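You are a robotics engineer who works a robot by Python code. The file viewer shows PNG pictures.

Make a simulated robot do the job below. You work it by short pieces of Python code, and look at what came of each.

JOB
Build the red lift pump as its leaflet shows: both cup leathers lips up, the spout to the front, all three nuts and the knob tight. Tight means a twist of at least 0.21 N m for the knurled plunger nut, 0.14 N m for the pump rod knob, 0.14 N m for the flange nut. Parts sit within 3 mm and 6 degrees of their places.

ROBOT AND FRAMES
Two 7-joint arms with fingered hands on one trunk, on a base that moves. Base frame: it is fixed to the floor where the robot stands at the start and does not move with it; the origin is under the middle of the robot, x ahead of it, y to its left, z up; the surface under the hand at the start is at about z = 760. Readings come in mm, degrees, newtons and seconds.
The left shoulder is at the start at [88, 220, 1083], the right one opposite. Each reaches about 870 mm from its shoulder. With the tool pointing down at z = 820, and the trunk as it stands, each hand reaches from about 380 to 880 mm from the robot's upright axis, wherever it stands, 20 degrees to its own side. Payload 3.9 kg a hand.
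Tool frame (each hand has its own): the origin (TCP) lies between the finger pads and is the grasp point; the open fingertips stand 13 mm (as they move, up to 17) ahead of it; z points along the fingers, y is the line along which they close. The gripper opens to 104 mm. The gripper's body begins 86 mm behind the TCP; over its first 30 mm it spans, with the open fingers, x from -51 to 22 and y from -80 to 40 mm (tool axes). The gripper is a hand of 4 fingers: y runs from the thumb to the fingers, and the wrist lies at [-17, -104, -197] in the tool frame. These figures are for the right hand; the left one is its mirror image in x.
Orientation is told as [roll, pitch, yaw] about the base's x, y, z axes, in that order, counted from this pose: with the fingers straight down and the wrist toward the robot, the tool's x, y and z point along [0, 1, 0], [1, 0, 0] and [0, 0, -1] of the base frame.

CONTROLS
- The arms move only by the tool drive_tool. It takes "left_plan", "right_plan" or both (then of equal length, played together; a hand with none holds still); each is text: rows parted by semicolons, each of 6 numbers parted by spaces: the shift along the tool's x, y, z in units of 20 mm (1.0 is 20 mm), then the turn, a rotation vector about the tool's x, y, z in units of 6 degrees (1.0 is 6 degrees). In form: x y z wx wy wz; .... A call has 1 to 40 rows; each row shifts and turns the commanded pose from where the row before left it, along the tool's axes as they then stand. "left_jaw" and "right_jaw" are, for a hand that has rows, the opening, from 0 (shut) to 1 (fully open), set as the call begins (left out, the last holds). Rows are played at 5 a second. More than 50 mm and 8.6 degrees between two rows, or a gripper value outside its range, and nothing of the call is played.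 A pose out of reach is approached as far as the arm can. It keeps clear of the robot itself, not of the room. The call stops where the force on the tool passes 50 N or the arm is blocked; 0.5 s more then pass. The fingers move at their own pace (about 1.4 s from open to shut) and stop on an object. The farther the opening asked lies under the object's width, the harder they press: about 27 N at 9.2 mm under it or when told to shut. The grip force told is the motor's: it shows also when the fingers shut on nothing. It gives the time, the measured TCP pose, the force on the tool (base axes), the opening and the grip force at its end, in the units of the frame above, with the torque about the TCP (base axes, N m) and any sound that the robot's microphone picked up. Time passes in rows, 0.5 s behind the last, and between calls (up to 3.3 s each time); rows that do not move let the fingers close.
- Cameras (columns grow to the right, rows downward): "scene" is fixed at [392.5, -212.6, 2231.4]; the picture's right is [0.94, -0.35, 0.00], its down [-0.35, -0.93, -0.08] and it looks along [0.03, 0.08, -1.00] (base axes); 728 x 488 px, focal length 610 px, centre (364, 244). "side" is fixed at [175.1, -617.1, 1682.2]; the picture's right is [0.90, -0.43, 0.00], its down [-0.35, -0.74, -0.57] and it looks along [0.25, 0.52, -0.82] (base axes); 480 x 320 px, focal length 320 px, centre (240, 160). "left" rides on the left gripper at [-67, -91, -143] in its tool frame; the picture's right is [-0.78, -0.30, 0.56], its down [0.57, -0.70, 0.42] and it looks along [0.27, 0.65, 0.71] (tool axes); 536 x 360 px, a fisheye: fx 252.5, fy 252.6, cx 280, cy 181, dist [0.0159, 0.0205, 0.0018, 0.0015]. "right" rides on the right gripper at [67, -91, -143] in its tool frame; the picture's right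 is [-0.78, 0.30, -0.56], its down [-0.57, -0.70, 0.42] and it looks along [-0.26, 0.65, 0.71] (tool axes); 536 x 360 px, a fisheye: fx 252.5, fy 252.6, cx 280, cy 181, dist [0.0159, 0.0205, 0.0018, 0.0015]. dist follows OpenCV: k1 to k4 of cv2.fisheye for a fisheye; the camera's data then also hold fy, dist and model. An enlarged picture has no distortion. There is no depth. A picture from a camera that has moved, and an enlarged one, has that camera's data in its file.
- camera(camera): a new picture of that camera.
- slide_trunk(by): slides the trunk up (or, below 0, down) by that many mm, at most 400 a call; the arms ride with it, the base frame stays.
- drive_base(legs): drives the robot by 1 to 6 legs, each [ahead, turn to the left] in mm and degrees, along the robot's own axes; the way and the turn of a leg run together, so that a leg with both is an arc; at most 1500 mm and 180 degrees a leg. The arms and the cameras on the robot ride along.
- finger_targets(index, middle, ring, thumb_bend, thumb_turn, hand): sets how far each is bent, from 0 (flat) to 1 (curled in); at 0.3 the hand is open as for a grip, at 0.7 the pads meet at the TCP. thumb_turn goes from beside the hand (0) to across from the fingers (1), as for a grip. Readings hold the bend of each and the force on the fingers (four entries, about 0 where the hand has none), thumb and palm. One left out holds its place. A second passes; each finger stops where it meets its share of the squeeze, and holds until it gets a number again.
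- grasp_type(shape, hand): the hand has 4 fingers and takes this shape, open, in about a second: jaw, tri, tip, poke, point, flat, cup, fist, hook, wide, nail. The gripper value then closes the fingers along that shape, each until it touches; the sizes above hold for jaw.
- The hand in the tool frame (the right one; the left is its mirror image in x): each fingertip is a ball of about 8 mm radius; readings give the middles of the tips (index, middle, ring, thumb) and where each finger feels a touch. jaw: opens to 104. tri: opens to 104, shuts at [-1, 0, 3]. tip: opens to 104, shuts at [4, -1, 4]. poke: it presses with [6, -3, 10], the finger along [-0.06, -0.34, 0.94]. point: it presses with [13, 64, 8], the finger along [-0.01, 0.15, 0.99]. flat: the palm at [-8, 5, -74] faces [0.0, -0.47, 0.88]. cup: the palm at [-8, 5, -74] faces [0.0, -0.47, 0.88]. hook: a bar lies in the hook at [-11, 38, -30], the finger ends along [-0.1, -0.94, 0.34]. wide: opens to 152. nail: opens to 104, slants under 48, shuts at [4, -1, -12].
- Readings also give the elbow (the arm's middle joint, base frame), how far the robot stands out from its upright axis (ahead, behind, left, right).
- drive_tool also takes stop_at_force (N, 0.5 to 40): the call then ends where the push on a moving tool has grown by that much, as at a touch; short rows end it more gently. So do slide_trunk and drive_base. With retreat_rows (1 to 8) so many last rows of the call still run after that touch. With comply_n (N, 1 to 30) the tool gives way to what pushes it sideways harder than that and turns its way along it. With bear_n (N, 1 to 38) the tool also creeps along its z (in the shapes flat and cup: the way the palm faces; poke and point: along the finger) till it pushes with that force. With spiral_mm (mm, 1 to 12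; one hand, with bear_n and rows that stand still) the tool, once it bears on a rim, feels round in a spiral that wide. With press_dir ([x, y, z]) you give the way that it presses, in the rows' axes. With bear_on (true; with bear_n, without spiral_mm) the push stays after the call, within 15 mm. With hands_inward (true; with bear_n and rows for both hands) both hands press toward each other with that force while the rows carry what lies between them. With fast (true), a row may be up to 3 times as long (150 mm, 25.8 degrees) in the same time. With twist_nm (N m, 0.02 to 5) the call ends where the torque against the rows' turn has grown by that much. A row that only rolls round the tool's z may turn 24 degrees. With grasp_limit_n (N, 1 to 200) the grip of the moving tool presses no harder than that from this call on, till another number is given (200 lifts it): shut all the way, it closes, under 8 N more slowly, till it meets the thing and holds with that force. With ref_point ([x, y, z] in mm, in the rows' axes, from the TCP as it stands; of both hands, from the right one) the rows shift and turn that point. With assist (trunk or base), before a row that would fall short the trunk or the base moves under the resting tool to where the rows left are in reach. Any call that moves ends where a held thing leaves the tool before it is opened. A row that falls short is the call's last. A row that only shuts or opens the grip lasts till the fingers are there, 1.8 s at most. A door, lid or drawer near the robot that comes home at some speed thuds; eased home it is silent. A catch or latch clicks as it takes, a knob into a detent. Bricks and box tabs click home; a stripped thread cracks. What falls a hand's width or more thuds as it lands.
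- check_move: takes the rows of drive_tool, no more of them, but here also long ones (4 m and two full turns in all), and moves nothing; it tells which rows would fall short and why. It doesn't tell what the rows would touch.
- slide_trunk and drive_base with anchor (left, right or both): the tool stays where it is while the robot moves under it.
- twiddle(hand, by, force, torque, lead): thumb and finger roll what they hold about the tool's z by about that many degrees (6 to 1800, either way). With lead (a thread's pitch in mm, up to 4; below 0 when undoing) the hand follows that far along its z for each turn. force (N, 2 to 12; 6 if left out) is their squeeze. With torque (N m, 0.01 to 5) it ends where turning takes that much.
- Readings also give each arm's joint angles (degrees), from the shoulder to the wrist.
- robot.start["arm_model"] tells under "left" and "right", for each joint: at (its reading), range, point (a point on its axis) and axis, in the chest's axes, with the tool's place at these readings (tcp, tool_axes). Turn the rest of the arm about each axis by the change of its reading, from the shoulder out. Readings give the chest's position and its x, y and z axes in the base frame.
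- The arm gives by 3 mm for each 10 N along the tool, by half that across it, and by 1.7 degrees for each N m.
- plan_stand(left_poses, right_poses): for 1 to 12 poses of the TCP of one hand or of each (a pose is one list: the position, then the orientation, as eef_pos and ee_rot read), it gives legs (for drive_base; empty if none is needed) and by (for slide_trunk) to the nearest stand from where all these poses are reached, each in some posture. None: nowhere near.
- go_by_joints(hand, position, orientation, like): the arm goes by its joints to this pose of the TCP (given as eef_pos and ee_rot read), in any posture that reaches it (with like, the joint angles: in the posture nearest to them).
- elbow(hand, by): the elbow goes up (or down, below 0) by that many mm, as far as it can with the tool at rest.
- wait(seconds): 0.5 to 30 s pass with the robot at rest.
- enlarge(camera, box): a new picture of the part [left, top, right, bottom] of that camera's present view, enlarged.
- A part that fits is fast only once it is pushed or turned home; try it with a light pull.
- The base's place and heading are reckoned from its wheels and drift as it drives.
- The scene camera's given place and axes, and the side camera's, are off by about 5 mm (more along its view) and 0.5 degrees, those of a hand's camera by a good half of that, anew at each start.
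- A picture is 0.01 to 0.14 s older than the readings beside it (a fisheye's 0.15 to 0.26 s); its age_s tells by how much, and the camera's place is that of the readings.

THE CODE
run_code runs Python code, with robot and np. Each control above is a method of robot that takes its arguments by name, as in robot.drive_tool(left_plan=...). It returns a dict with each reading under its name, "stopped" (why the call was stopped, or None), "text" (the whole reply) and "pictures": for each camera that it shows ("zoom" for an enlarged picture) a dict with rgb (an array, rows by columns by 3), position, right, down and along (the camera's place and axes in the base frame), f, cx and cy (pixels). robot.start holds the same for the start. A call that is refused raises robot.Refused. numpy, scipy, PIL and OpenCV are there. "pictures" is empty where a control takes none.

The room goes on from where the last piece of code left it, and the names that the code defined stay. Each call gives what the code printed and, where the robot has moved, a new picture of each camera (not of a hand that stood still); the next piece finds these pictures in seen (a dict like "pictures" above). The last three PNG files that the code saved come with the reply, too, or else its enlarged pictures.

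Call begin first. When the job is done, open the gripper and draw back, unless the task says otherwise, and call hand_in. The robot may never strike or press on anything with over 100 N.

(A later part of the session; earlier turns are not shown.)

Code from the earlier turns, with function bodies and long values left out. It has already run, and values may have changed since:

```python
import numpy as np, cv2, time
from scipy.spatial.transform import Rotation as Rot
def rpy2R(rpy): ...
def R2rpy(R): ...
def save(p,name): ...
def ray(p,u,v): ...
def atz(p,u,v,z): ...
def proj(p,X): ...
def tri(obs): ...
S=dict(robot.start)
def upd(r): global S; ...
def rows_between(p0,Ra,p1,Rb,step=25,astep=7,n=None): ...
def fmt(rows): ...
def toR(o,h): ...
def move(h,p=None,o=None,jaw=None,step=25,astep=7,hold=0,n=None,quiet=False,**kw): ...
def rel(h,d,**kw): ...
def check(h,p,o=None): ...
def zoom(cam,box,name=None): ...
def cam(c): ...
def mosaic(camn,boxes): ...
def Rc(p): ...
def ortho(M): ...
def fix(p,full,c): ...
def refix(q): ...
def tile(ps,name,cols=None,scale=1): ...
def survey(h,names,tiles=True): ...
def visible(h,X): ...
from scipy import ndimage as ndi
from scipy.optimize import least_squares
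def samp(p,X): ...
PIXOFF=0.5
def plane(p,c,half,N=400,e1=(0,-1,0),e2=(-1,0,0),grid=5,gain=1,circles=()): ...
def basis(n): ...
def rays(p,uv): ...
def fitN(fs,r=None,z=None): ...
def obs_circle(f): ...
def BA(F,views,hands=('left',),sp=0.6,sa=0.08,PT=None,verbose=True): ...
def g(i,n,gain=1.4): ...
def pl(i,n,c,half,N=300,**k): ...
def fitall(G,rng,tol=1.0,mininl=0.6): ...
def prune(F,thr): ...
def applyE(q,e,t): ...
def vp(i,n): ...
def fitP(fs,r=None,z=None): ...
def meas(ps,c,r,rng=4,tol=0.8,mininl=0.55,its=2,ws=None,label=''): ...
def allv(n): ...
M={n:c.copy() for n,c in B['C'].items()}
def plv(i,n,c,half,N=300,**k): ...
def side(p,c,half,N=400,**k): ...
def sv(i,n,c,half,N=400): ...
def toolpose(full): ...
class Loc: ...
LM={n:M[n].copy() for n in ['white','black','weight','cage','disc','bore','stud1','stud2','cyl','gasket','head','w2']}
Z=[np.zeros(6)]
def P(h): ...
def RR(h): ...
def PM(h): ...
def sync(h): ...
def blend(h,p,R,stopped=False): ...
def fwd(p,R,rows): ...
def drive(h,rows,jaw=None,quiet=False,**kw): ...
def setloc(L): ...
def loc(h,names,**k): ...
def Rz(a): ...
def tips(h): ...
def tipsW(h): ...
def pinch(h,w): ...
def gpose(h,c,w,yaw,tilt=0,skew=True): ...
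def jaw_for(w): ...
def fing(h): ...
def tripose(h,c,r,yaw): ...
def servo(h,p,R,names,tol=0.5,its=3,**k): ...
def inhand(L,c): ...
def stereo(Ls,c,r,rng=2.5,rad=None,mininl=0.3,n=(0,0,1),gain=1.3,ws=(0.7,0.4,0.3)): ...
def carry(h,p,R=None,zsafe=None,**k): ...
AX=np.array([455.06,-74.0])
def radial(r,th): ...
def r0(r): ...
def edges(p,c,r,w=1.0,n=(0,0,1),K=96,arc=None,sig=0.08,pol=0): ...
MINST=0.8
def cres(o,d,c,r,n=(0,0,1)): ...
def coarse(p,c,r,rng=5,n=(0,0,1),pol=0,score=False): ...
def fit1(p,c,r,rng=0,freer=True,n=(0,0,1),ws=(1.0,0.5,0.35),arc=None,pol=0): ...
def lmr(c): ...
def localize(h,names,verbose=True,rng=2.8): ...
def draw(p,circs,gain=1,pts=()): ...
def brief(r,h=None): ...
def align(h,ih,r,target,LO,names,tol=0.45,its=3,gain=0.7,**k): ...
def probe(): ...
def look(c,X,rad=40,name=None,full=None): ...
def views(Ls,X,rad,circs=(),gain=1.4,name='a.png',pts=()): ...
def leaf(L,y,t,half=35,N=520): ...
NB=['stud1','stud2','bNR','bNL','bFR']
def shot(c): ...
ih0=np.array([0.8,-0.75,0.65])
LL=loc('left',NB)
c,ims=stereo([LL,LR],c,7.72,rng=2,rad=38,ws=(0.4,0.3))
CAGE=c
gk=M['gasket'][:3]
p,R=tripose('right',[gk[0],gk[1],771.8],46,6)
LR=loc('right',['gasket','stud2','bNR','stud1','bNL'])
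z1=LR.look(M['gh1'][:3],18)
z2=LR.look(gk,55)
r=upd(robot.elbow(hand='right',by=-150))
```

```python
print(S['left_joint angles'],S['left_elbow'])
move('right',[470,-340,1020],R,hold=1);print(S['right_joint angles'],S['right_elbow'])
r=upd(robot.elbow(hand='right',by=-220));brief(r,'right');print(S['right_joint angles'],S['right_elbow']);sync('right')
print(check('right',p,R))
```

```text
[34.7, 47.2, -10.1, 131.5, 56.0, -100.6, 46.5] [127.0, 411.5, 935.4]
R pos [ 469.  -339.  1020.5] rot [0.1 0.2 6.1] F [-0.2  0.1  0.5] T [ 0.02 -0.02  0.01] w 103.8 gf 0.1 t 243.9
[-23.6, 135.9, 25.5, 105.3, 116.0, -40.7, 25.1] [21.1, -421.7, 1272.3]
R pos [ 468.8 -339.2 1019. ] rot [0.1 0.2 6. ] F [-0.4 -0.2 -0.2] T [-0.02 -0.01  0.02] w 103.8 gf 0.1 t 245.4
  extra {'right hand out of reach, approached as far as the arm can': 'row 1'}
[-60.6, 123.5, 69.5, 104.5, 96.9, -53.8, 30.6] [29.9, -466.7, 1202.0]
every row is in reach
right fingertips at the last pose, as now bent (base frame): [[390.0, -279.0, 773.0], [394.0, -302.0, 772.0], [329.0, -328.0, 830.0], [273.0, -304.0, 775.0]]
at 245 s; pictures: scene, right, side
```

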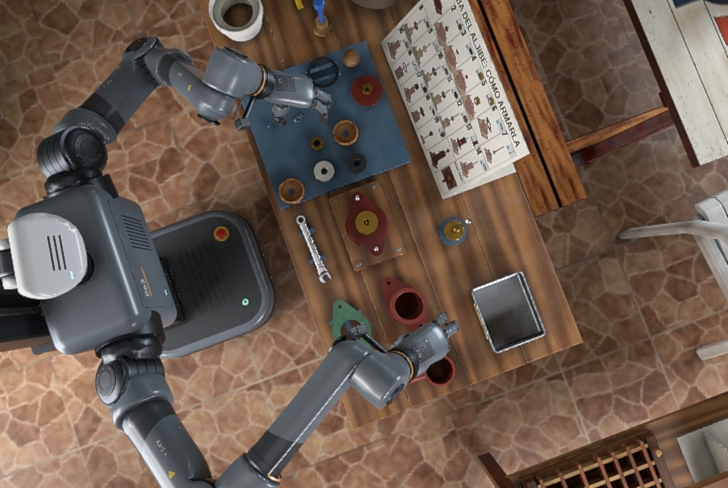

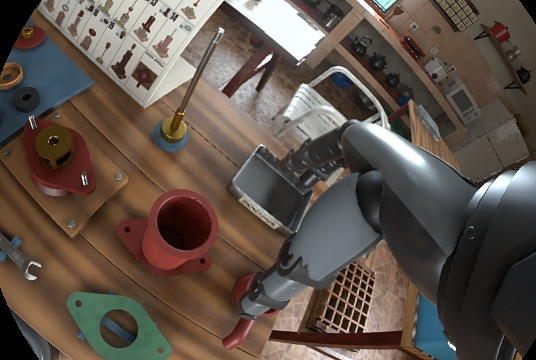

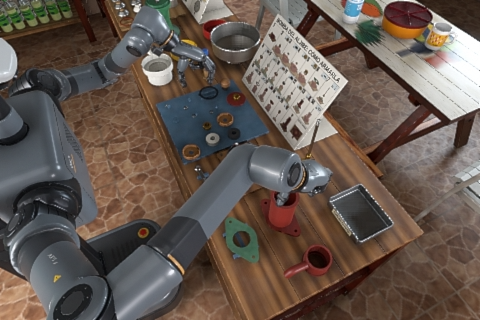

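```python
lib13=r'''
AM=robot.start['arm_model']
def fk(h,q,chest=None):
    m=AM[h];R=np.eye(3);t=np.zeros(3);pts=[];axs=[]
    for i in range(7):
        a=np.array(m['axis'][i]);p=np.array(m['point'][i]);Ri=Rot.from_rotvec(a/np.linalg.norm(a)*np.radians(q[i]-m['at'][i])).as_matrix()
        pts.append(R@p+t);axs.append(R@a);t=R@(p-Ri@p)+t;R=R@Ri
    c=np.array(S['chest position'] if chest is None else chest)
    return R@np.array(m['tcp'])+t+c,R@np.array(m['tool_axes']).T,np.array(pts)+c
def ik(h,p,R,q0,w=0.02,chest=None):
    rg=np.array(AM[h]['range']);q0=np.clip(np.array(q0,float),rg[:,0]+3,rg[:,1]-3)
    def f(q):
        pp,Rr,_=fk(h,q,chest);return np.r_[pp-p,np.degrees(Rot.from_matrix(Rr@R.T).as_rotvec())*3,w*(q-q0)]
    s=least_squares(f,q0,bounds=(rg[:,0]+2,rg[:,1]-2));return s.x,float(np.linalg.norm(s.fun[:6]))
def Q(h): return np.array(S[h+'_joint angles'])
'''
open('/workdir/lib13.py','w').write(lib13); exec(lib13)
print(fk('right',Q('right'))[0],fk('left',Q('left'))[0],fk('right',Q('left'))[0])
q,e=ik('right',np.array([470,-370,1120.]),R,[45,60,-15,105,60,-90,45]);print(q,e,fk('right',q)[2][3])
move('right',[470,-370,1120],R,quiet=True)
r=upd(robot.go_by_joints(hand='right',position=[470,-370,1120],orientation=[0,0,6],like=[float(x) for x in q]));brief(r,'right');sync('right');print(Q('right'),S['right_elbow'])
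print(check('right',p,R))
```

```text
[ 469.01 -340.01 1019.92] [400.12 163.18 987.43] [ 400.1  -165.36  987.45]
[  53.77   69.33   -7.47   98.67   71.67 -100.08   21.3 ] 0.005710417166539957 [ 126.71 -461.92 1067.62]
R pos [ 470.5 -370.  1119.1] rot [-0.1 -0.3  5.9] F [-0.7 -0.2 -0.1] T [-0.01  0.   -0.04] w 103.8 gf 0.1 t 250.6
[ 57.2  81.6 -19.5  99.8  82.4 -89.4  23.7] [88.5, -481.3, 1114.1]
every row is in reach
right fingertips at the last pose, as now bent (base frame): [[388.0, -279.0, 774.0], [391.0, -302.0, 773.0], [327.0, -328.0, 831.0], [271.0, -304.0, 777.0]]
at 251 s; pictures: scene, right, side
```

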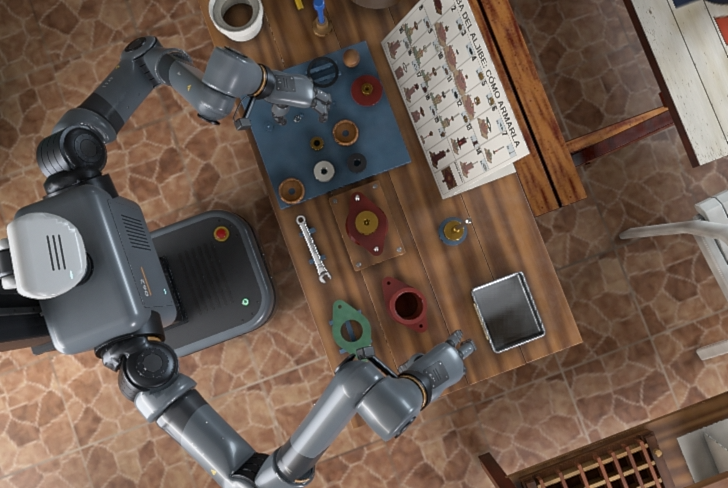

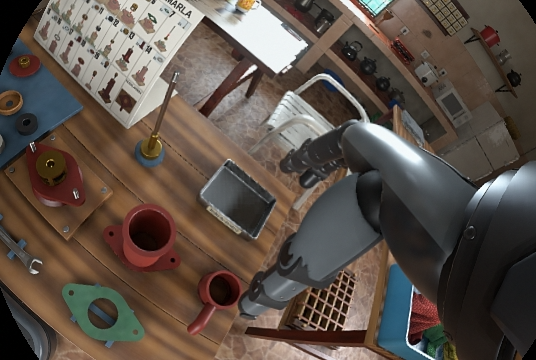

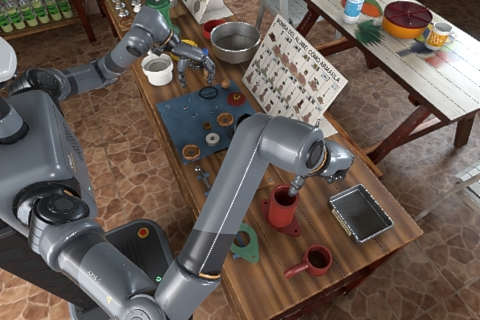

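```python
r=upd(robot.elbow(hand='right',by=-100));sync('right');print(Q('right'),S['right_elbow'])
class Short(Exception): pass
_drive=drive
def drive(h,rows,jaw=None,quiet=False,**kw):
    r=_drive(h,rows,jaw,quiet,**kw)
    if any('out of reach' in k for k in r):
        sync(h);brief(r,h);raise Short('fell short')
    return r
gk=np.array([333.4,-297.9,773.6]);LM['gasket']=np.r_[gk[:2],772.5,26.58]
p,R=tripose('right',[gk[0],gk[1],772.1],46,6)
move('right',[p[0]+10,p[1],950],R,quiet=True);print(Q('right'))
move('right',p+[0,0,25],R,hold=1)
L=servo('right',p+[0,0,25],R,['gasket','bNR','stud2'],its=1,tol=0.8)
r=move('right',p+[0,0,2],R,step=8,stop_at_force=4,hold=1)
L=servo('right',p+[0,0,1.5],R,['gasket','bNR','stud2'],tol=0.8,its=2)
r=move('right',p-[0,0,3],R,step=1,stop_at_force=2.5,hold=1)
LR=loc('right',['gasket','bNR','stud2']);print(inhand(LR,gk),tips('right'))
views([LR],gk,65,[(gk,27),(gk,46)],pts=tipsW('right')[[0,1,3]])
```

```text
[  55.6   49.8    5.6   96.8   51.4 -114.4   12.9] [178.7, -405.2, 1018.8]
[  7.   57.9  11.7 141.5  57.6 -96.9  34.3]
R pos [ 330.1 -297.3  801.5] rot [0.  0.2 6.4] F [ 0.5 -0.8  0.9] T [ 0.04 -0.03  0.  ] w 103.8 gf 0.1 t 256.0
  servo err [ 3.92  0.62 -2.2 ] ['bNR', 'stud2']
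  servo err [-1.08 -0.1   0.46] ['gasket', 'bNR', 'stud2']
R pos [ 332.4 -297.6  777.1] rot [0.  0.2 5.9] F [ 0.  -0.3 -0.1] T [ 0.02  0.   -0.02] w 103.8 gf 0.1 t 258.9
  servo err [-0.49  0.05  0.09] ['gasket', 'bNR']
R pos [ 332.8 -296.8  772.8] rot [0.  0.2 5.9] F [-0.8  0.2  0.4] T [0.04 0.01 0.01] w 103.8 gf 0.2 t 260.7
loc right [ 334.42 -296.71  772.62] [-0.01  0.21  5.91] corr [-0.27 -0.48 -0.34] {'bNR': (0.06, 0.6)}
[-1.07 -1.14 -0.98] [[ 12.7  58.5   2.7]
 [-10.8  60.1   3.5]
 [-29.9  -6.3 -53.8]
 [  0.3 -60.7   1.7]]
at 261 s; pictures: scene, right, side, a.png
```

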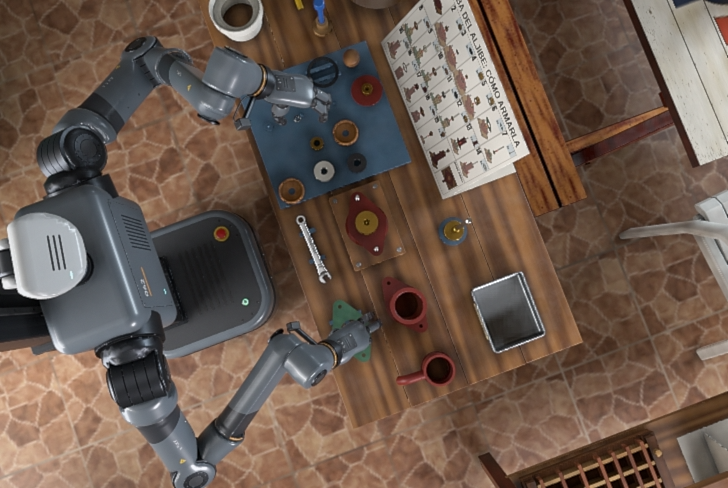

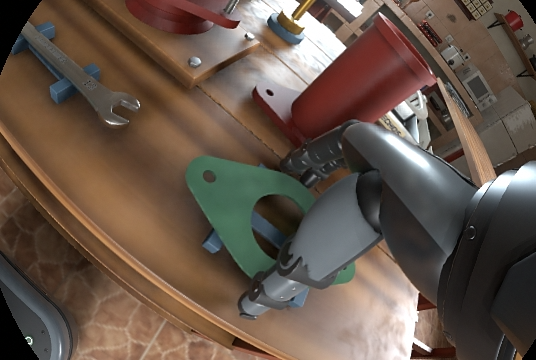

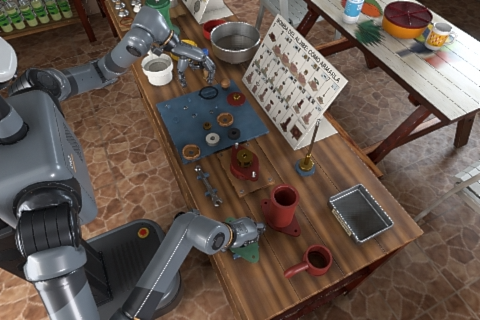

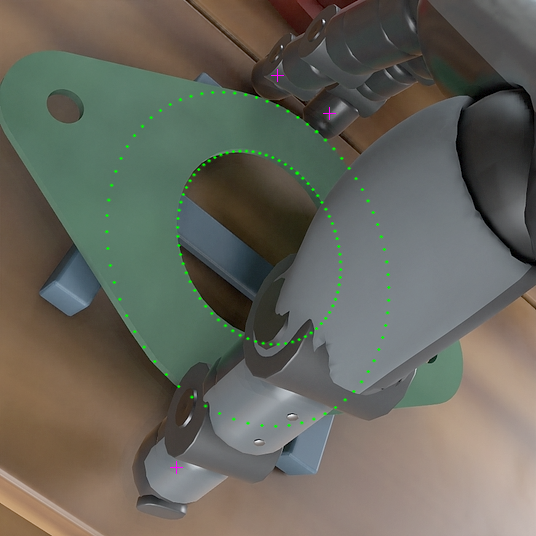

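```python
move('right',p,R,hold=2,quiet=True)
L=servo('right',p,R,['gasket','bNR'],tol=1.0,its=2);print(L.p,PM('right'))
r=drive('right',Z*2,jaw=0.5,grasp_limit_n=7)
r=rel('right',[0,0,14],step=3,hold=2)
LR=loc('right',['bNR','stud2'])
c=LR.p+LR.R@np.array([-0.4,0.8,2.1])
h1=c+Rz(6)@np.array([0,64,0])
views([LR],c,65,[(c,27),(c,46),(h1,4.8)],pts=tipsW('right')[[0,1,3]])
```

```text
servo err [0.16 0.28 0.22] ['bNR']
[ 332.73 -297.83  775.58] [ 332.6 -297.1  775.5]
R pos [ 332.5 -297.1  775.6] rot [-0.2 -0.2  6.3] F [ 0.14 -0.14  0.49] T [-0.02  0.03 -0.03] w 89.6 gf 7.0 t 263.9
   touch [[10.2, 43.7, 2.3], [-9.9, 44.5, 3.5], None, [-1.1, -46.4, 1.0]] ff [3.1, 3.1, 0.0, 0.0, 6.1]
R pos [ 331.6 -299.3  788.7] rot [-0.2 -0.3  6.4] F [-0.09 -0.15 -0.43] T [ 0.02 -0.02  0.01] w 87.1 gf 7.1 t 265.6
   touch [[10.0, 43.4, 1.9], [-9.0, 44.1, 2.7], None, [-0.6, -46.4, -0.4]] ff [2.9, 2.9, 0.0, 0.0, 5.4]
loc right [ 331.31 -298.64  789.78] [-0.15 -0.29  6.46] corr [-0.58  0.07  1.  ] {'bNR': (0.05, 0.6), 'stud2': (0.07, 0.9)}
at 266 s; pictures: scene, right, side, a.png
```

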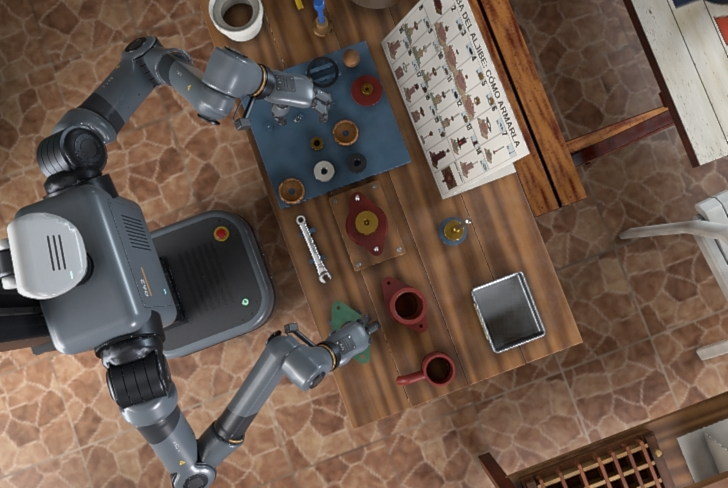

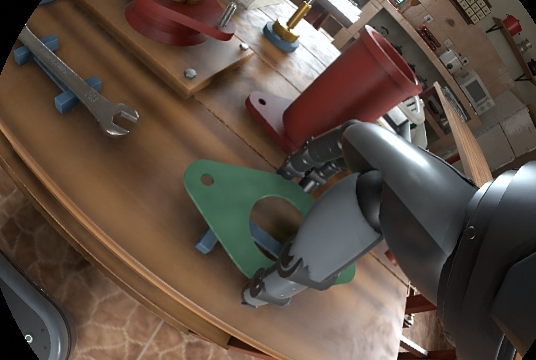

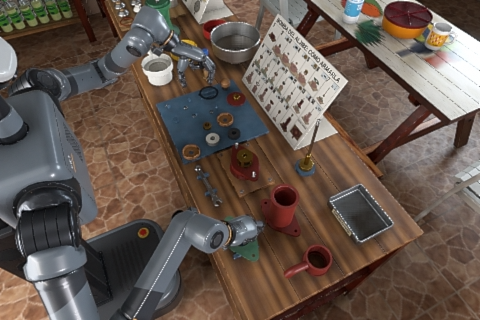

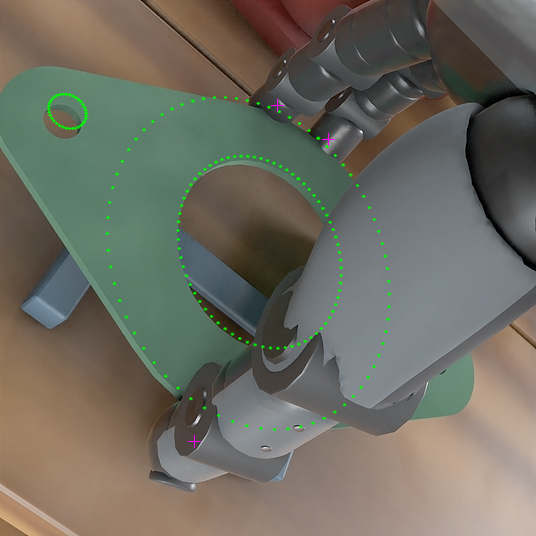

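```python
lib14=r'''
def circ(c,r,t=0,kind='top',arc=(0,360),K=None): return dict(c=np.array(c,float),r=r,t=t,kind=kind,arc=arc,K=K or int(max(24,min(72,r0(r)*5))*(arc[1]-arc[0])/360+2))
def cylm(c0,c1,r,K=20): return dict(kind='cyl',c0=np.array(c0,float),c1=np.array(c1,float),r=r,K=K)
def mpts(model,p,R,cam):
    """points (body frame) and tangents on the edges seen from cam"""
    o=R.T@(cam-p);X=[];T=[]
    for m in model:
        if m['kind']=='cyl':
            a=m['c1']-m['c0'];a=a/np.linalg.norm(a)
            for s in np.linspace(0,1,m['K']):
                c=m['c0']+(m['c1']-m['c0'])*s;v=o-c;v-=a*(v@a);d=np.linalg.norm(v);v/=d;w=np.cross(a,v);k=m['r']/d
                for sg in(1,-1): X.append(c+m['r']*(k*v+sg*np.sqrt(1-k*k)*w));T.append(a)
            continue
        th=np.radians(np.linspace(m['arc'][0],m['arc'][1],m['K'],endpoint=False));D=np.c_[np.cos(th),np.sin(th),0*th]
        rr=radial(m['r'],th);x=m['c']+rr[:,None]*D;near=((o-x)*D).sum(1)>0;x=x.copy()
        tg=np.c_[-D[:,1],D[:,0],0*th]
        if isinstance(m['r'],tuple):
            tn=np.radians(m['r'][1])+np.round((th-np.radians(m['r'][1]))/(np.pi/3))*np.pi/3;tg=np.c_[-np.sin(tn),np.cos(tn),0*tn];near=((o-x)*np.c_[np.cos(tn),np.sin(tn),0*tn]).sum(1)>0
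        keep=np.ones(len(th),bool)
        if m['kind']=='hole': x[~near,2]-=m['t']
        if m['kind']=='outer': x[near,2]-=m['t']
        if m['kind']=='near': keep=near
        if m['kind']=='far': keep=~near
        X+=list(x[keep]);T+=list(tg[keep])
    return np.array(X),np.array(T)
def track(model,pics,p,R,ws=(3,2,1.2,0.7,0.4,0.3),sig=(3,3,3,4,4,4),verbose=True):
    """edge fit of a rigid model; sig = prior (mm, deg)"""
    p0=np.array(p,float);Rp=R.copy();x=np.zeros(6);sig=np.array(sig,float)
    def pose(x): return p0+x[:3],Rot.from_rotvec(np.radians(x[3:])).as_matrix()@Rp
    for w in ws:
        p,R=pose(x);O=[]
        for z in pics:
            X,T=mpts(model,p,R,z['position']);W=p+X@R.T;uv=proj(z,W);tt=proj(z,W+0.1*T@R.T)-uv;tt/=np.linalg.norm(tt,axis=1)[:,None];n=np.c_[-tt[:,1],tt[:,0]]
            dv=W-z['position'];dist=np.linalg.norm(dv,axis=1);dv/=dist[:,None];Tw=T@R.T;N3=np.cross(dv,Tw);N3/=np.linalg.norm(N3,axis=1)[:,None]
            sc=np.abs(((proj(z,W+0.1*N3)-uv)*n).sum(1))/0.1
            s=np.arange(-w-0.3,w+0.3001,0.04);q=(uv[:,None,:]+(s[None,:]*sc[:,None])[...,None]*n[:,None,:]-PIXOFF).astype(np.float32)
            im=np.sqrt(np.asarray(z['rgb']).astype(np.float32));I=0
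            for k in(-1.5,0,1.5): qq=q+np.float32(k)*tt[:,None,:].astype(np.float32);I=I+cv2.remap(im,qq[...,0],qq[...,1],cv2.INTER_LINEAR,borderMode=cv2.BORDER_CONSTANT,borderValue=(np.nan,)*3)/3
            g=np.linalg.norm(ndi.gaussian_filter1d(I,2,axis=1,order=1,mode='nearest'),axis=2)/0.04;ok=~np.isnan(g).any(1);g=np.nan_to_num(g)
            gw=np.minimum(g,6+0.1*g)*np.exp(-0.5*(s/(w*1.1))**2);pk=np.zeros_like(g,bool);pk[:,1:-1]=(g[:,1:-1]>=g[:,2:])&(g[:,1:-1]>g[:,:-2]);gw=gw*pk;gw[:,:7]=0;gw[:,-7:]=0
            i=gw.argmax(1);st=g[np.arange(len(i)),i];ok&=(st>MINST)&(gw.max(1)>0)
            if ok.sum()>1: O.append((z,X[ok],(uv+(s[i]*sc)[:,None]*n)[ok],n[ok],sc[ok],np.minimum(st[ok]/3,1),len(X)))
        def res(x):
            p,R=pose(x);return np.concatenate([((proj(z,p+X@R.T)-e)*n).sum(1)/sc*np.sqrt(wt) for z,X,e,n,sc,wt,_ in O])
        fs=max(0.08,w*0.2)
        def tot(x):
            r=res(x)/fs;return np.r_[np.sign(r)*np.sqrt(np.log1p(r*r)),(x/sig)]
        x=least_squares(tot,x,x_scale=[1,1,1,1,1,1],diff_step=None).x
    p,R=pose(x);r=res(x)
    if verbose: print('  track',p,'rot',Rot.from_matrix(R).as_euler('xyz',degrees=True),'inl %d/%d'%((abs(r)<0.15).sum(),sum(o[-1] for o in O)))
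    return p,R
def drawm(z,model,p,R,gain=1.3):
    im=(255*(np.asarray(z['rgb'])/255.)**(1/gain)).astype(np.uint8).copy();X,_=mpts(model,p,R,z['position'])
    for q in proj(z,p+X@R.T)-PIXOFF:
        if abs(q).max()<3000: cv2.circle(im,(int(q[0]*16),int(q[1]*16)),16,(0,255,0) if gain>0 else (255,0,255),-1,cv2.LINE_AA,4)
    return im
def eul(R): return Rot.from_matrix(R).as_euler('xyz',degrees=True)
'''
open('/workdir/lib14.py','w').write(lib14); exec(lib14)
GASK=[circ((0,0,0),27,3,'hole'),circ((0,64,0),4.8,3,'hole'),circ((0,-64,0),4.8,3,'hole'),circ((0,0,0),46,3,'outer',(-25,25)),circ((0,0,0),46,3,'outer',(155,205)),circ((0,64,0),15.5,3,'outer',(30,150)),circ((0,-64,0),15.5,3,'outer',(210,330))]
del LM['gasket']
R=rpy2R([0,0,0])
move('right',[P('right')[0],P('right')[1],850],step=12,quiet=True)
move('right',[345,-140,875],R,step=15,quiet=True)
move('right',[455,-74,880],R,step=15,quiet=True)
move('right',[455,-74,862],R,step=8,hold=1)
LR=loc('right',NB+['bFL','white','black']);LL=loc('left',NB+['bFL','white','black'])
def gpics(c,Rg): return [z for z in [L.look(c+Rg@np.array(d),rad) for L in(LR,LL) for d,rad in(((0,0,0),52),((0,64,0),24),((0,-64,0),24))] if z is not None]
c=LR.p+LR.R@np.array([-0.4,0.5,1.5]);zs=gpics(c,np.eye(3))
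gp,gR=track(GASK,zs,c,np.eye(3),ws=(4,3,2,1.2,0.7,0.4,0.3))
tile([drawm(z,GASK,gp,gR) for z in zs],'a.png',3,0.9)
```

```text
R pos [455.8 -75.5 862.7] rot [ 0.3  0.  -0.1] F [-0.2 -0.6  0. ] T [0.01 0.   0.  ] w 89.9 gf 6.8 t 273.4
   touch [[10.5, 43.4, 2.7], [-10.9, 43.9, 2.9], None, [-1.2, -45.6, 1.9]] ff [2.7, 3.0, 0.1, 0.1, 5.2]
loc right [455.13 -75.21 862.44] [ 0.34 -0.05 -0.05] corr [-0.72 -0.76 -0.71] {'bNR': (0.1, 0.6), 'bNL': (0.16, 0.6), 'bFL': (0.17, 0.5), 'white': (0.06, 0.7), 'black': (0.08, 0.8)}
loc left [399.62 163.76 987.45] [ -9.85  -0.02 -10.  ] corr [ 0.34 -0.08 -0.27] {'bNR': (0.1, 0.7), 'bFR': (0.08, 0.5), 'white': (0.04, 0.9), 'black': (0.04, 1.0)}
  track [454.16 -75.85 860.12] rot [-2.41 -0.57  0.76] inl 281/1212
at 274 s; pictures: scene, right, side, a.png
```

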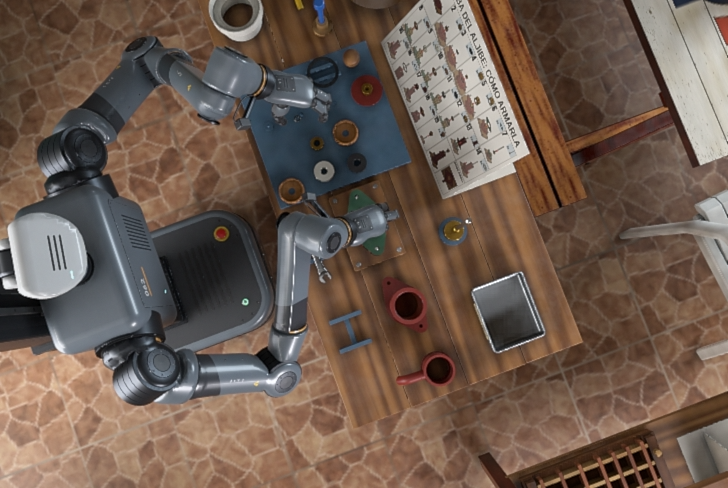

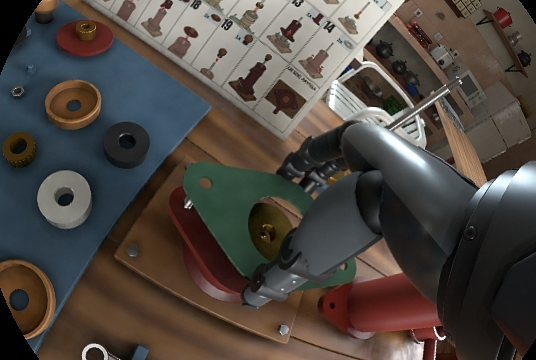

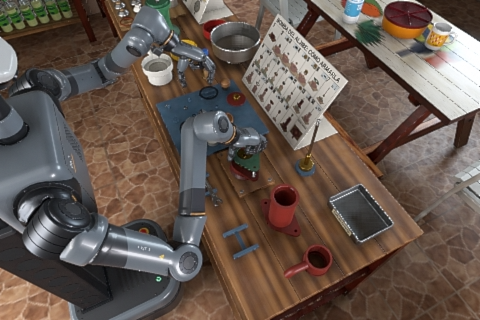

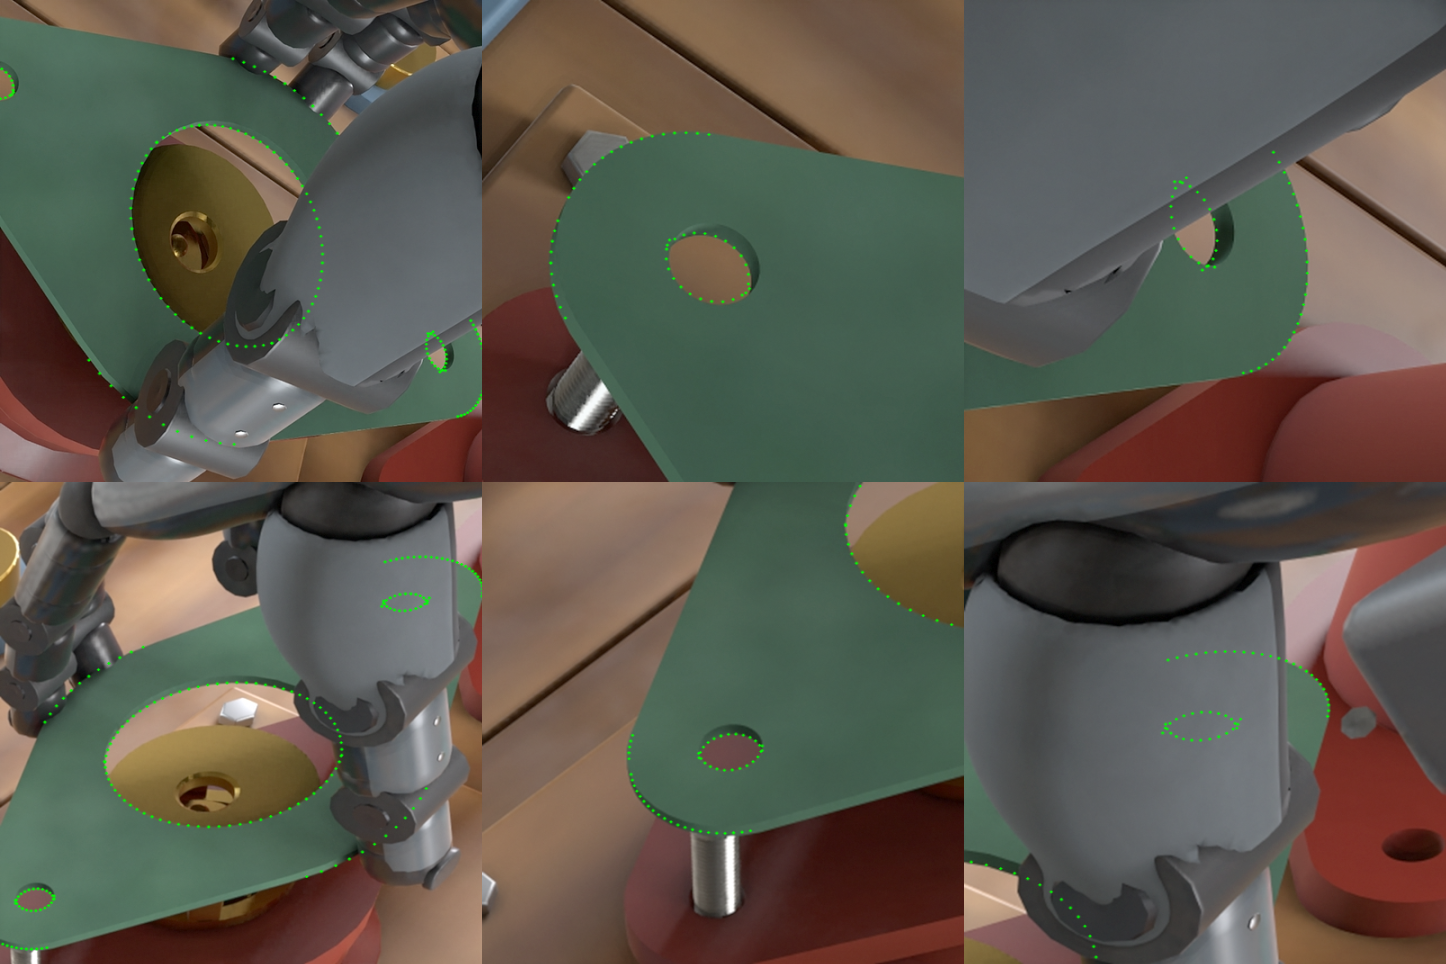

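```python
lib15=r'''
HELD={}
def hold_set(L,p,R): HELD[L.h]=(L.R.T@(p-L.p),L.R.T@R)
def held(h,L=None):
    p,R=(P(h),RR(h)) if L is None else (L.p,L.R);return p+R@HELD[h][0],R@HELD[h][1]
def for_held(h,p,R):
    Rt=R@HELD[h][1].T;return np.array(p,float)-Rt@HELD[h][0],Rt
def see(h,LO,model,spots,names,ws=(2,1.2,0.7,0.4,0.3),name=None,cols=None,scale=0.8,**k):
    L=loc(h,names,verbose=False);p,R=held(h,L)
    zs=[z for z in [X.look(p+R@np.array(d,float),rad) for X in([L]+([LO] if LO else [])) for d,rad in spots] if z is not None]
    p,R=track(model,zs,p,R,ws=ws,**k);hold_set(L,p,R)
    if name: tile([drawm(z,model,p,R) for z in zs],name,cols or min(len(zs),3),scale)
    return L,p,R
def level(R,yaw=None):
    """nearest upright orientation"""
    return Rz(eul(R)[2] if yaw is None else yaw)
def servo6(h,LO,model,spots,names,tp,yaw=None,tol=0.4,atol=0.5,its=4,ztol=1.5,**k):
    tp=np.array(tp,float)
    for i in range(its+1):
        L,p,R=see(h,LO,model,spots,names,**k);Rt=level(R,yaw);e=tp-p;da=np.degrees(Rot.from_matrix(Rt@R.T).magnitude())
        print('  servo6 err',e,'ang %.2f'%da,L.n)
        if (np.linalg.norm(e[:2])<tol and abs(e[2])<ztol and da<atol) or i==its: break
        m=np.linalg.norm(e[:2]);e[:2]*=max(0.5,(m-0.35)/m)
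        if da<atol*0.7: Rt=R
        move(h,*for_held(h,p+e,Rt),step=6,astep=3,hold=1,quiet=True)
    return L,p,R
'''
open('/workdir/lib15.py','w').write(lib15); exec(lib15)
hold_set(LR,gp,gR)
GS=(((0,0,0),52),((0,64,0),24));NR=['bNR','bNL','bFL','white','black']
move('right',*for_held('right',[455,-74,851],np.eye(3)),step=5,astep=2,hold=1,quiet=True)
LR,gp,gR=servo6('right',LL,GASK,GS,NR,[454.9,-74,849],0)
r=rel('right',[0,0,-7],step=1,stop_at_force=2.5,hold=1)
LR,gp,gR=see('right',LL,GASK,GS,NR,name='a.png',cols=2)
```

```text
track [454.43 -75.07 850.57] rot [-0.65 -0.11 -0.17] inl 267/808
  servo6 err [ 0.47  1.07 -1.57] ang 0.69 ['bNR', 'bNL', 'white', 'black']
  track [455.14 -73.6  849.01] rot [ 0.16 -0.17  0.18] inl 258/808
  servo6 err [-0.24 -0.4  -0.01] ang 0.30 ['bNR', 'bNL', 'white', 'black']
  track [455.21 -74.44 849.51] rot [ 0.09 -0.12  0.13] inl 246/808
  servo6 err [-0.31  0.44 -0.51] ang 0.20 ['bNR', 'bNL', 'white', 'black']
  track [455.27 -74.28 849.3 ] rot [ 0.44 -0.28  0.1 ] inl 248/808
  servo6 err [-0.37  0.28 -0.3 ] ang 0.54 ['bNR', 'bNL', 'white', 'black']
  track [455.33 -74.31 849.38] rot [ 0.86 -0.21  0.16] inl 254/808
  servo6 err [-0.43  0.31 -0.38] ang 0.90 ['bNR', 'bNL', 'white', 'black']
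R pos [456.1 -71.6 844.9] rot [ 2.4  1.  -0.6] F [ 0.4 -0.1 -1.1] T [0.   0.02 0.  ] w 89.6 gf 7.0 t 282.4
   touch [[10.4, 43.1, 3.2], [-9.6, 43.4, 3.1], None, [-1.2, -47.6, 2.0]] ff [2.4, 3.0, 0.1, 0.0, 5.2]
  track [455.43 -73.23 842.04] rot [-1.13 -0.12  0.31] inl 230/808
at 283 s; pictures: scene, right, side, a.png
```

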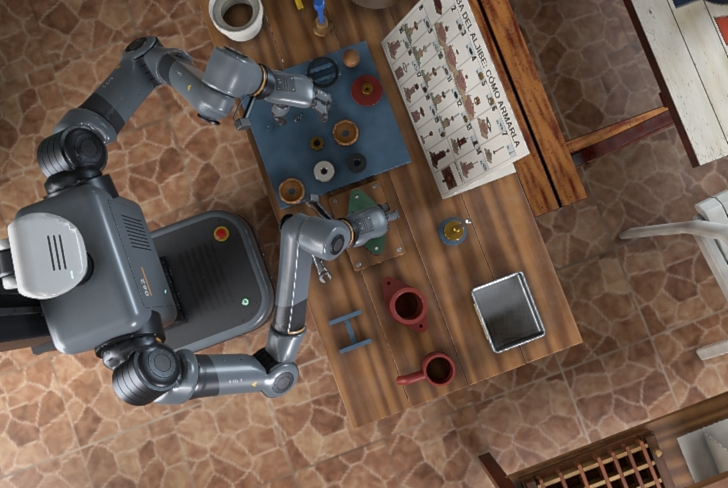

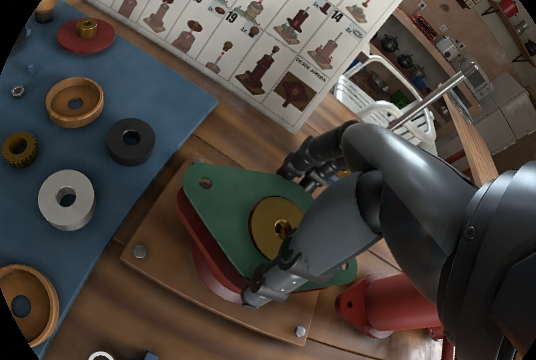

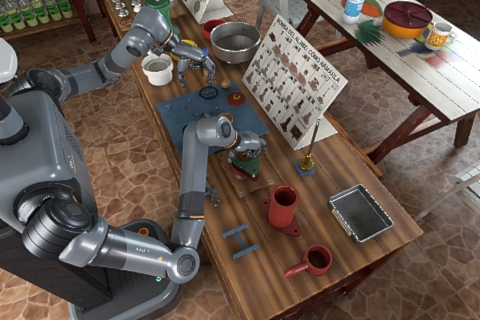

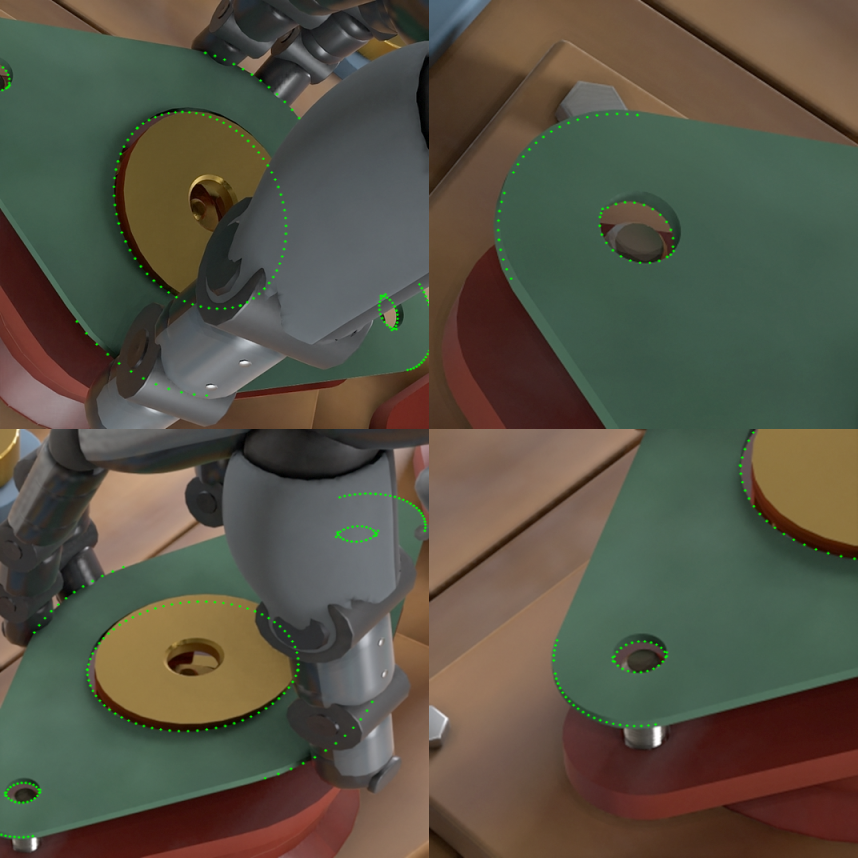

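```python
move('right',*for_held('right',[455.1,-73.8,841.5],Rot.from_euler('xyz',[-0.4,0,0.05],degrees=True).as_matrix()),step=5,astep=2,hold=1,quiet=True)
LR,gp,gR=see('right',LL,GASK,GS,NR)
r=rel('right',[0,0,-8],step=1,stop_at_force=2.5,hold=1)
LR,gp,gR=see('right',LL,GASK,GS,NR,name='a.png',cols=2)
```

```text
track [454.41 -72.61 841.56] rot [-1.35  0.66  0.08] inl 215/808
R pos [454.7 -71.4 834.9] rot [ 3.2  1.3 -1. ] F [-0.3 -0.3  0. ] T [0.   0.01 0.02] w 88.7 gf 7.1 t 286.6
   touch [[10.1, 43.3, 1.8], [-10.3, 44.1, 0.5], None, [-1.0, -47.2, 1.9]] ff [2.5, 2.6, 0.0, 0.1, 4.8]
  track [453.91 -74.1  834.21] rot [-2.4   0.28 -0.03] inl 181/808
at 287 s; pictures: scene, right, side, a.png
```

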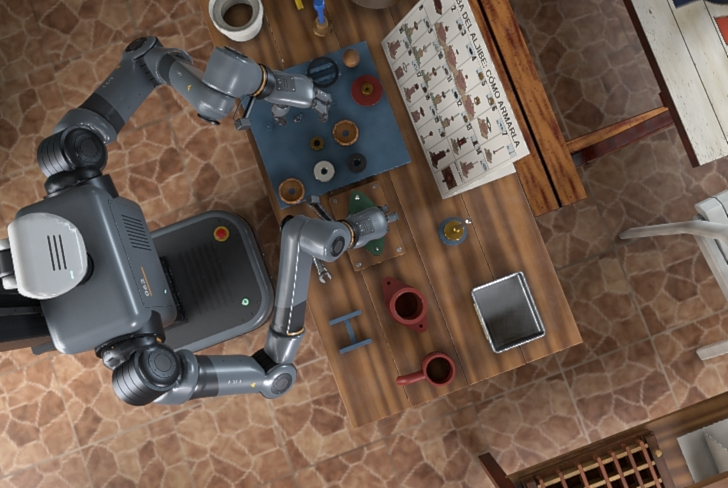

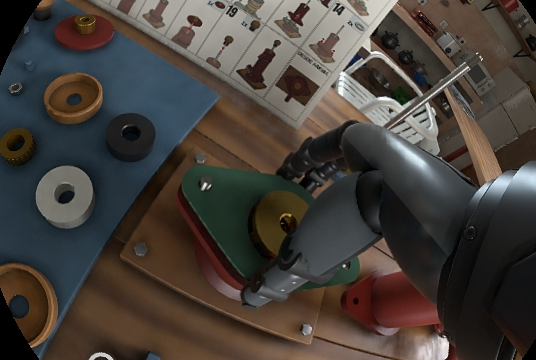

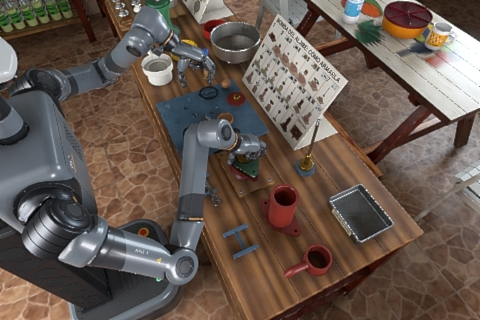

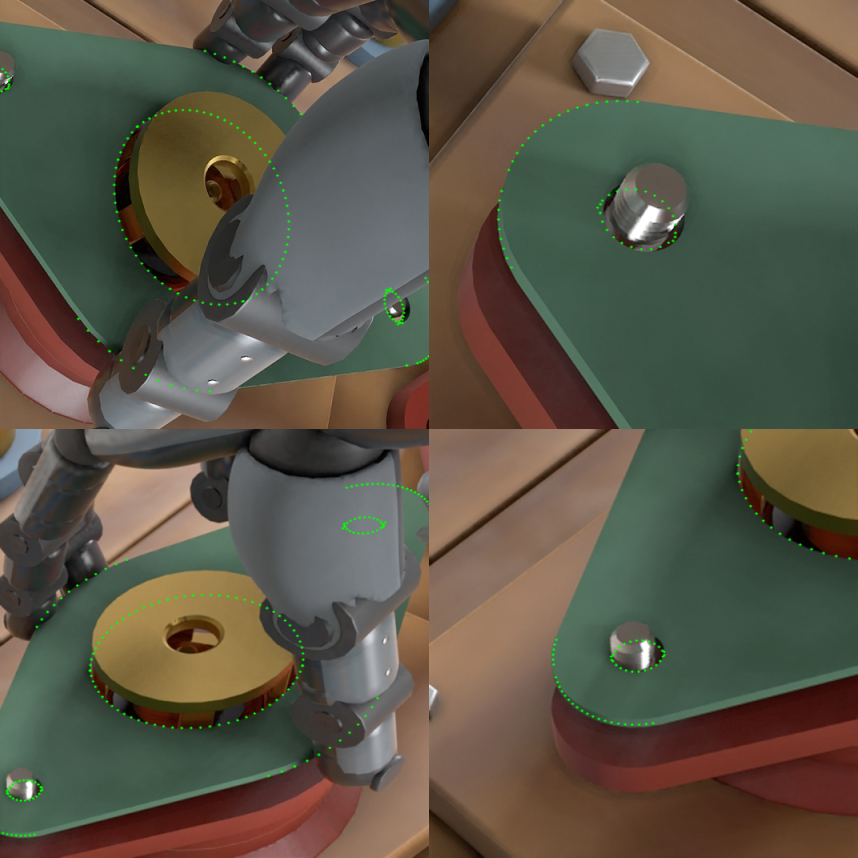

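```python
for zt in (827,820):
    Rt=ortho(0.5*np.eye(3)+0.5*gR)
    r=move('right',*for_held('right',[455.0,-74,zt],Rt),step=1.2,astep=1,hold=1,stop_at_force=3)
    LR,gp,gR=see('right',LL,GASK,GS,NR)
    if r['stopped']: break
if not r['stopped']:
    r=move('right',*for_held('right',[455.0,-74,812],ortho(0.5*np.eye(3)+0.5*gR)),step=1,astep=1,hold=1,stop_at_force=2.5)
LR,gp,gR=see('right',LL,GASK,GS,NR,name='a.png',cols=2)
```

```text
R pos [457.2 -73.1 827.7] rot [ 4.7  0.8 -1. ] F [ 0.1 -0.7 -0.3] T [-0.02 -0.01 -0.03] w 88.6 gf 6.9 t 289.2
   touch [[10.0, 42.7, 2.9], [-9.7, 43.1, 1.1], None, [-1.0, -47.2, 1.7]] ff [2.4, 2.4, 0.0, 0.0, 4.9]
  track [455.1  -73.78 827.66] rot [ 1.35 -0.67  0.17] inl 225/808
R pos [456.5 -72.1 821.1] rot [ 4.1  0.8 -1.1] F [ 1.  -0.5  1.5] T [-0.02 -0.06  0.02] w 88.3 gf 6.9 t 291.8
   touch [[9.9, 43.1, 2.6], [-10.6, 43.1, 3.1], None, [-1.1, -46.3, 1.3]] ff [3.1, 2.7, 0.0, 0.0, 5.1]
  track [456.   -74.16 819.62] rot [-1.76 -1.24 -0.36] inl 199/808
R pos [457.8 -73.6 819.9] rot [ 4.3  1.3 -1. ] F [ 1.1 -0.3  0.8] T [ 0.03 -0.01 -0.06] w 87.0 gf 6.7 t 293.7
   touch [[10.3, 42.2, 1.3], [-9.8, 42.9, 4.1], None, [-1.1, -45.9, 1.8]] ff [2.7, 3.4, 0.0, 0.1, 4.4]
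  STOPPED: stopped in row 4 (right hand): the force on the tool changed by as much as was asked; the commanded pose now l
  track [455.78 -74.97 819.51] rot [ 0.58 -0.87 -1.04] inl 195/808
at 294 s; pictures: scene, right, side, a.png
```

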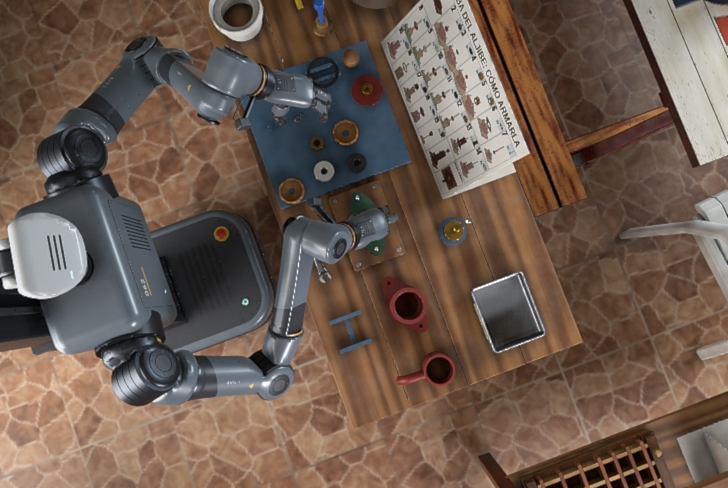

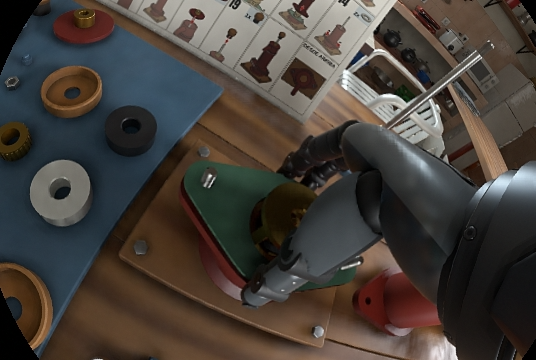

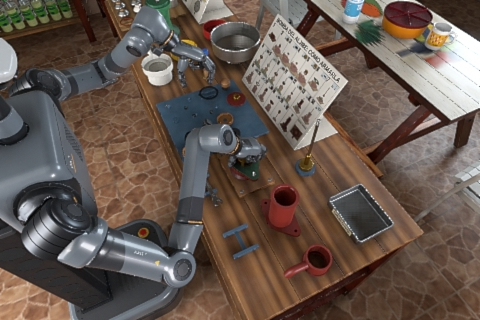

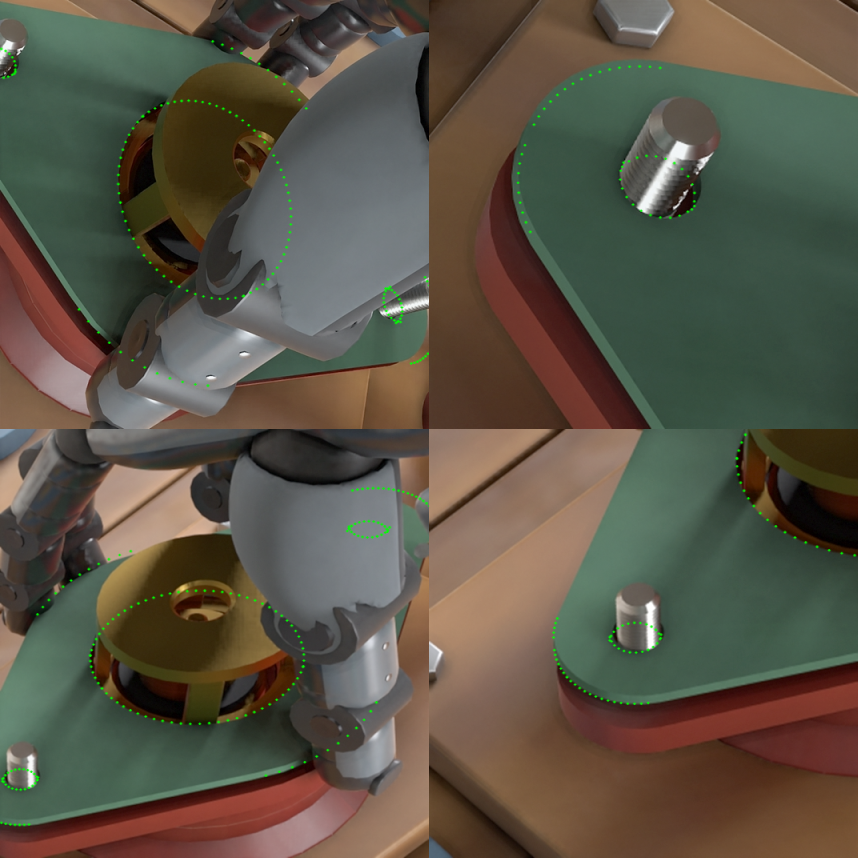

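```python
r=drive('right',Z*2,jaw=1.0)
r=rel('right',[0,0,60],step=10,hold=1)
move('right',[430,-170,930],[0,0,0],hold=1)
LR=loc('right',NB+['bFL','white']);LL=loc('left',NB+['bFL','white','black'])
zs=gpics(np.r_[AX,813.8],np.eye(3))
gp,gR=track(GASK,zs,np.r_[AX,813.8],np.eye(3),ws=(2,1.2,0.7,0.4,0.3))
c,ims=stereo([LL,LR],CAGE,7.72,rng=2,rad=38,ws=(0.4,0.3));CAGE=c
tile([drawm(z,GASK,gp,gR) for z in zs],'a.png',3,0.9)
```

```text
R pos [457.7 -73.6 819.6] rot [ 4.3  1.4 -1. ] F [ 0.19 -0.12  0.28] T [0.   0.01 0.01] w 97.7 gf 0.0 t 295.8
R pos [456.6 -70.2 880.7] rot [ 4.3  1.4 -1. ] F [ 0.1 -0.3  0.2] T [0.02 0.   0.03] w 97.2 gf 0.0 t 297.6
R pos [ 431.5 -172.5  929.3] rot [0.  0.2 0. ] F [-0.3 -0.5 -0.1] T [-0.01  0.02  0.  ] w 97.6 gf 0.0 t 299.3
loc right [ 430.55 -171.88  929.53] [-0.07  0.15 -0.06] corr [-1.39  0.75 -0.99] {'stud1': (0.06, 0.9), 'stud2': (0.06, 0.9), 'bNR': (0.05, 0.7), 'bNL': (0.14, 0.6), 'bFR': (0.06, 0.6), 'bFL': (0.07, 0.7), 'white': (0.09, 0.7)}
loc left [399.68 163.82 987.27] [ -9.87  -0.04 -10.01] corr [ 0.38 -0.04 -0.45] {'stud1': (0.08, 0.8), 'stud2': (0.08, 0.9), 'bNR': (0.11, 0.6), 'bFR': (0.1, 0.5), 'white': (0.05, 1.0), 'black': (0.05, 1.0)}
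  track [455.29 -74.14 814.25] rot [0.14 0.68 0.02] inl 299/1212
  singles [(array([455.34, -74.36, 843.22]), 0.72), (array([455.36, -73.74, 843.22]), 0.6)]
  stereo [454.99 -73.85 843.88] rms 0.06
at 311 s; pictures: scene, right, side, a.png
```

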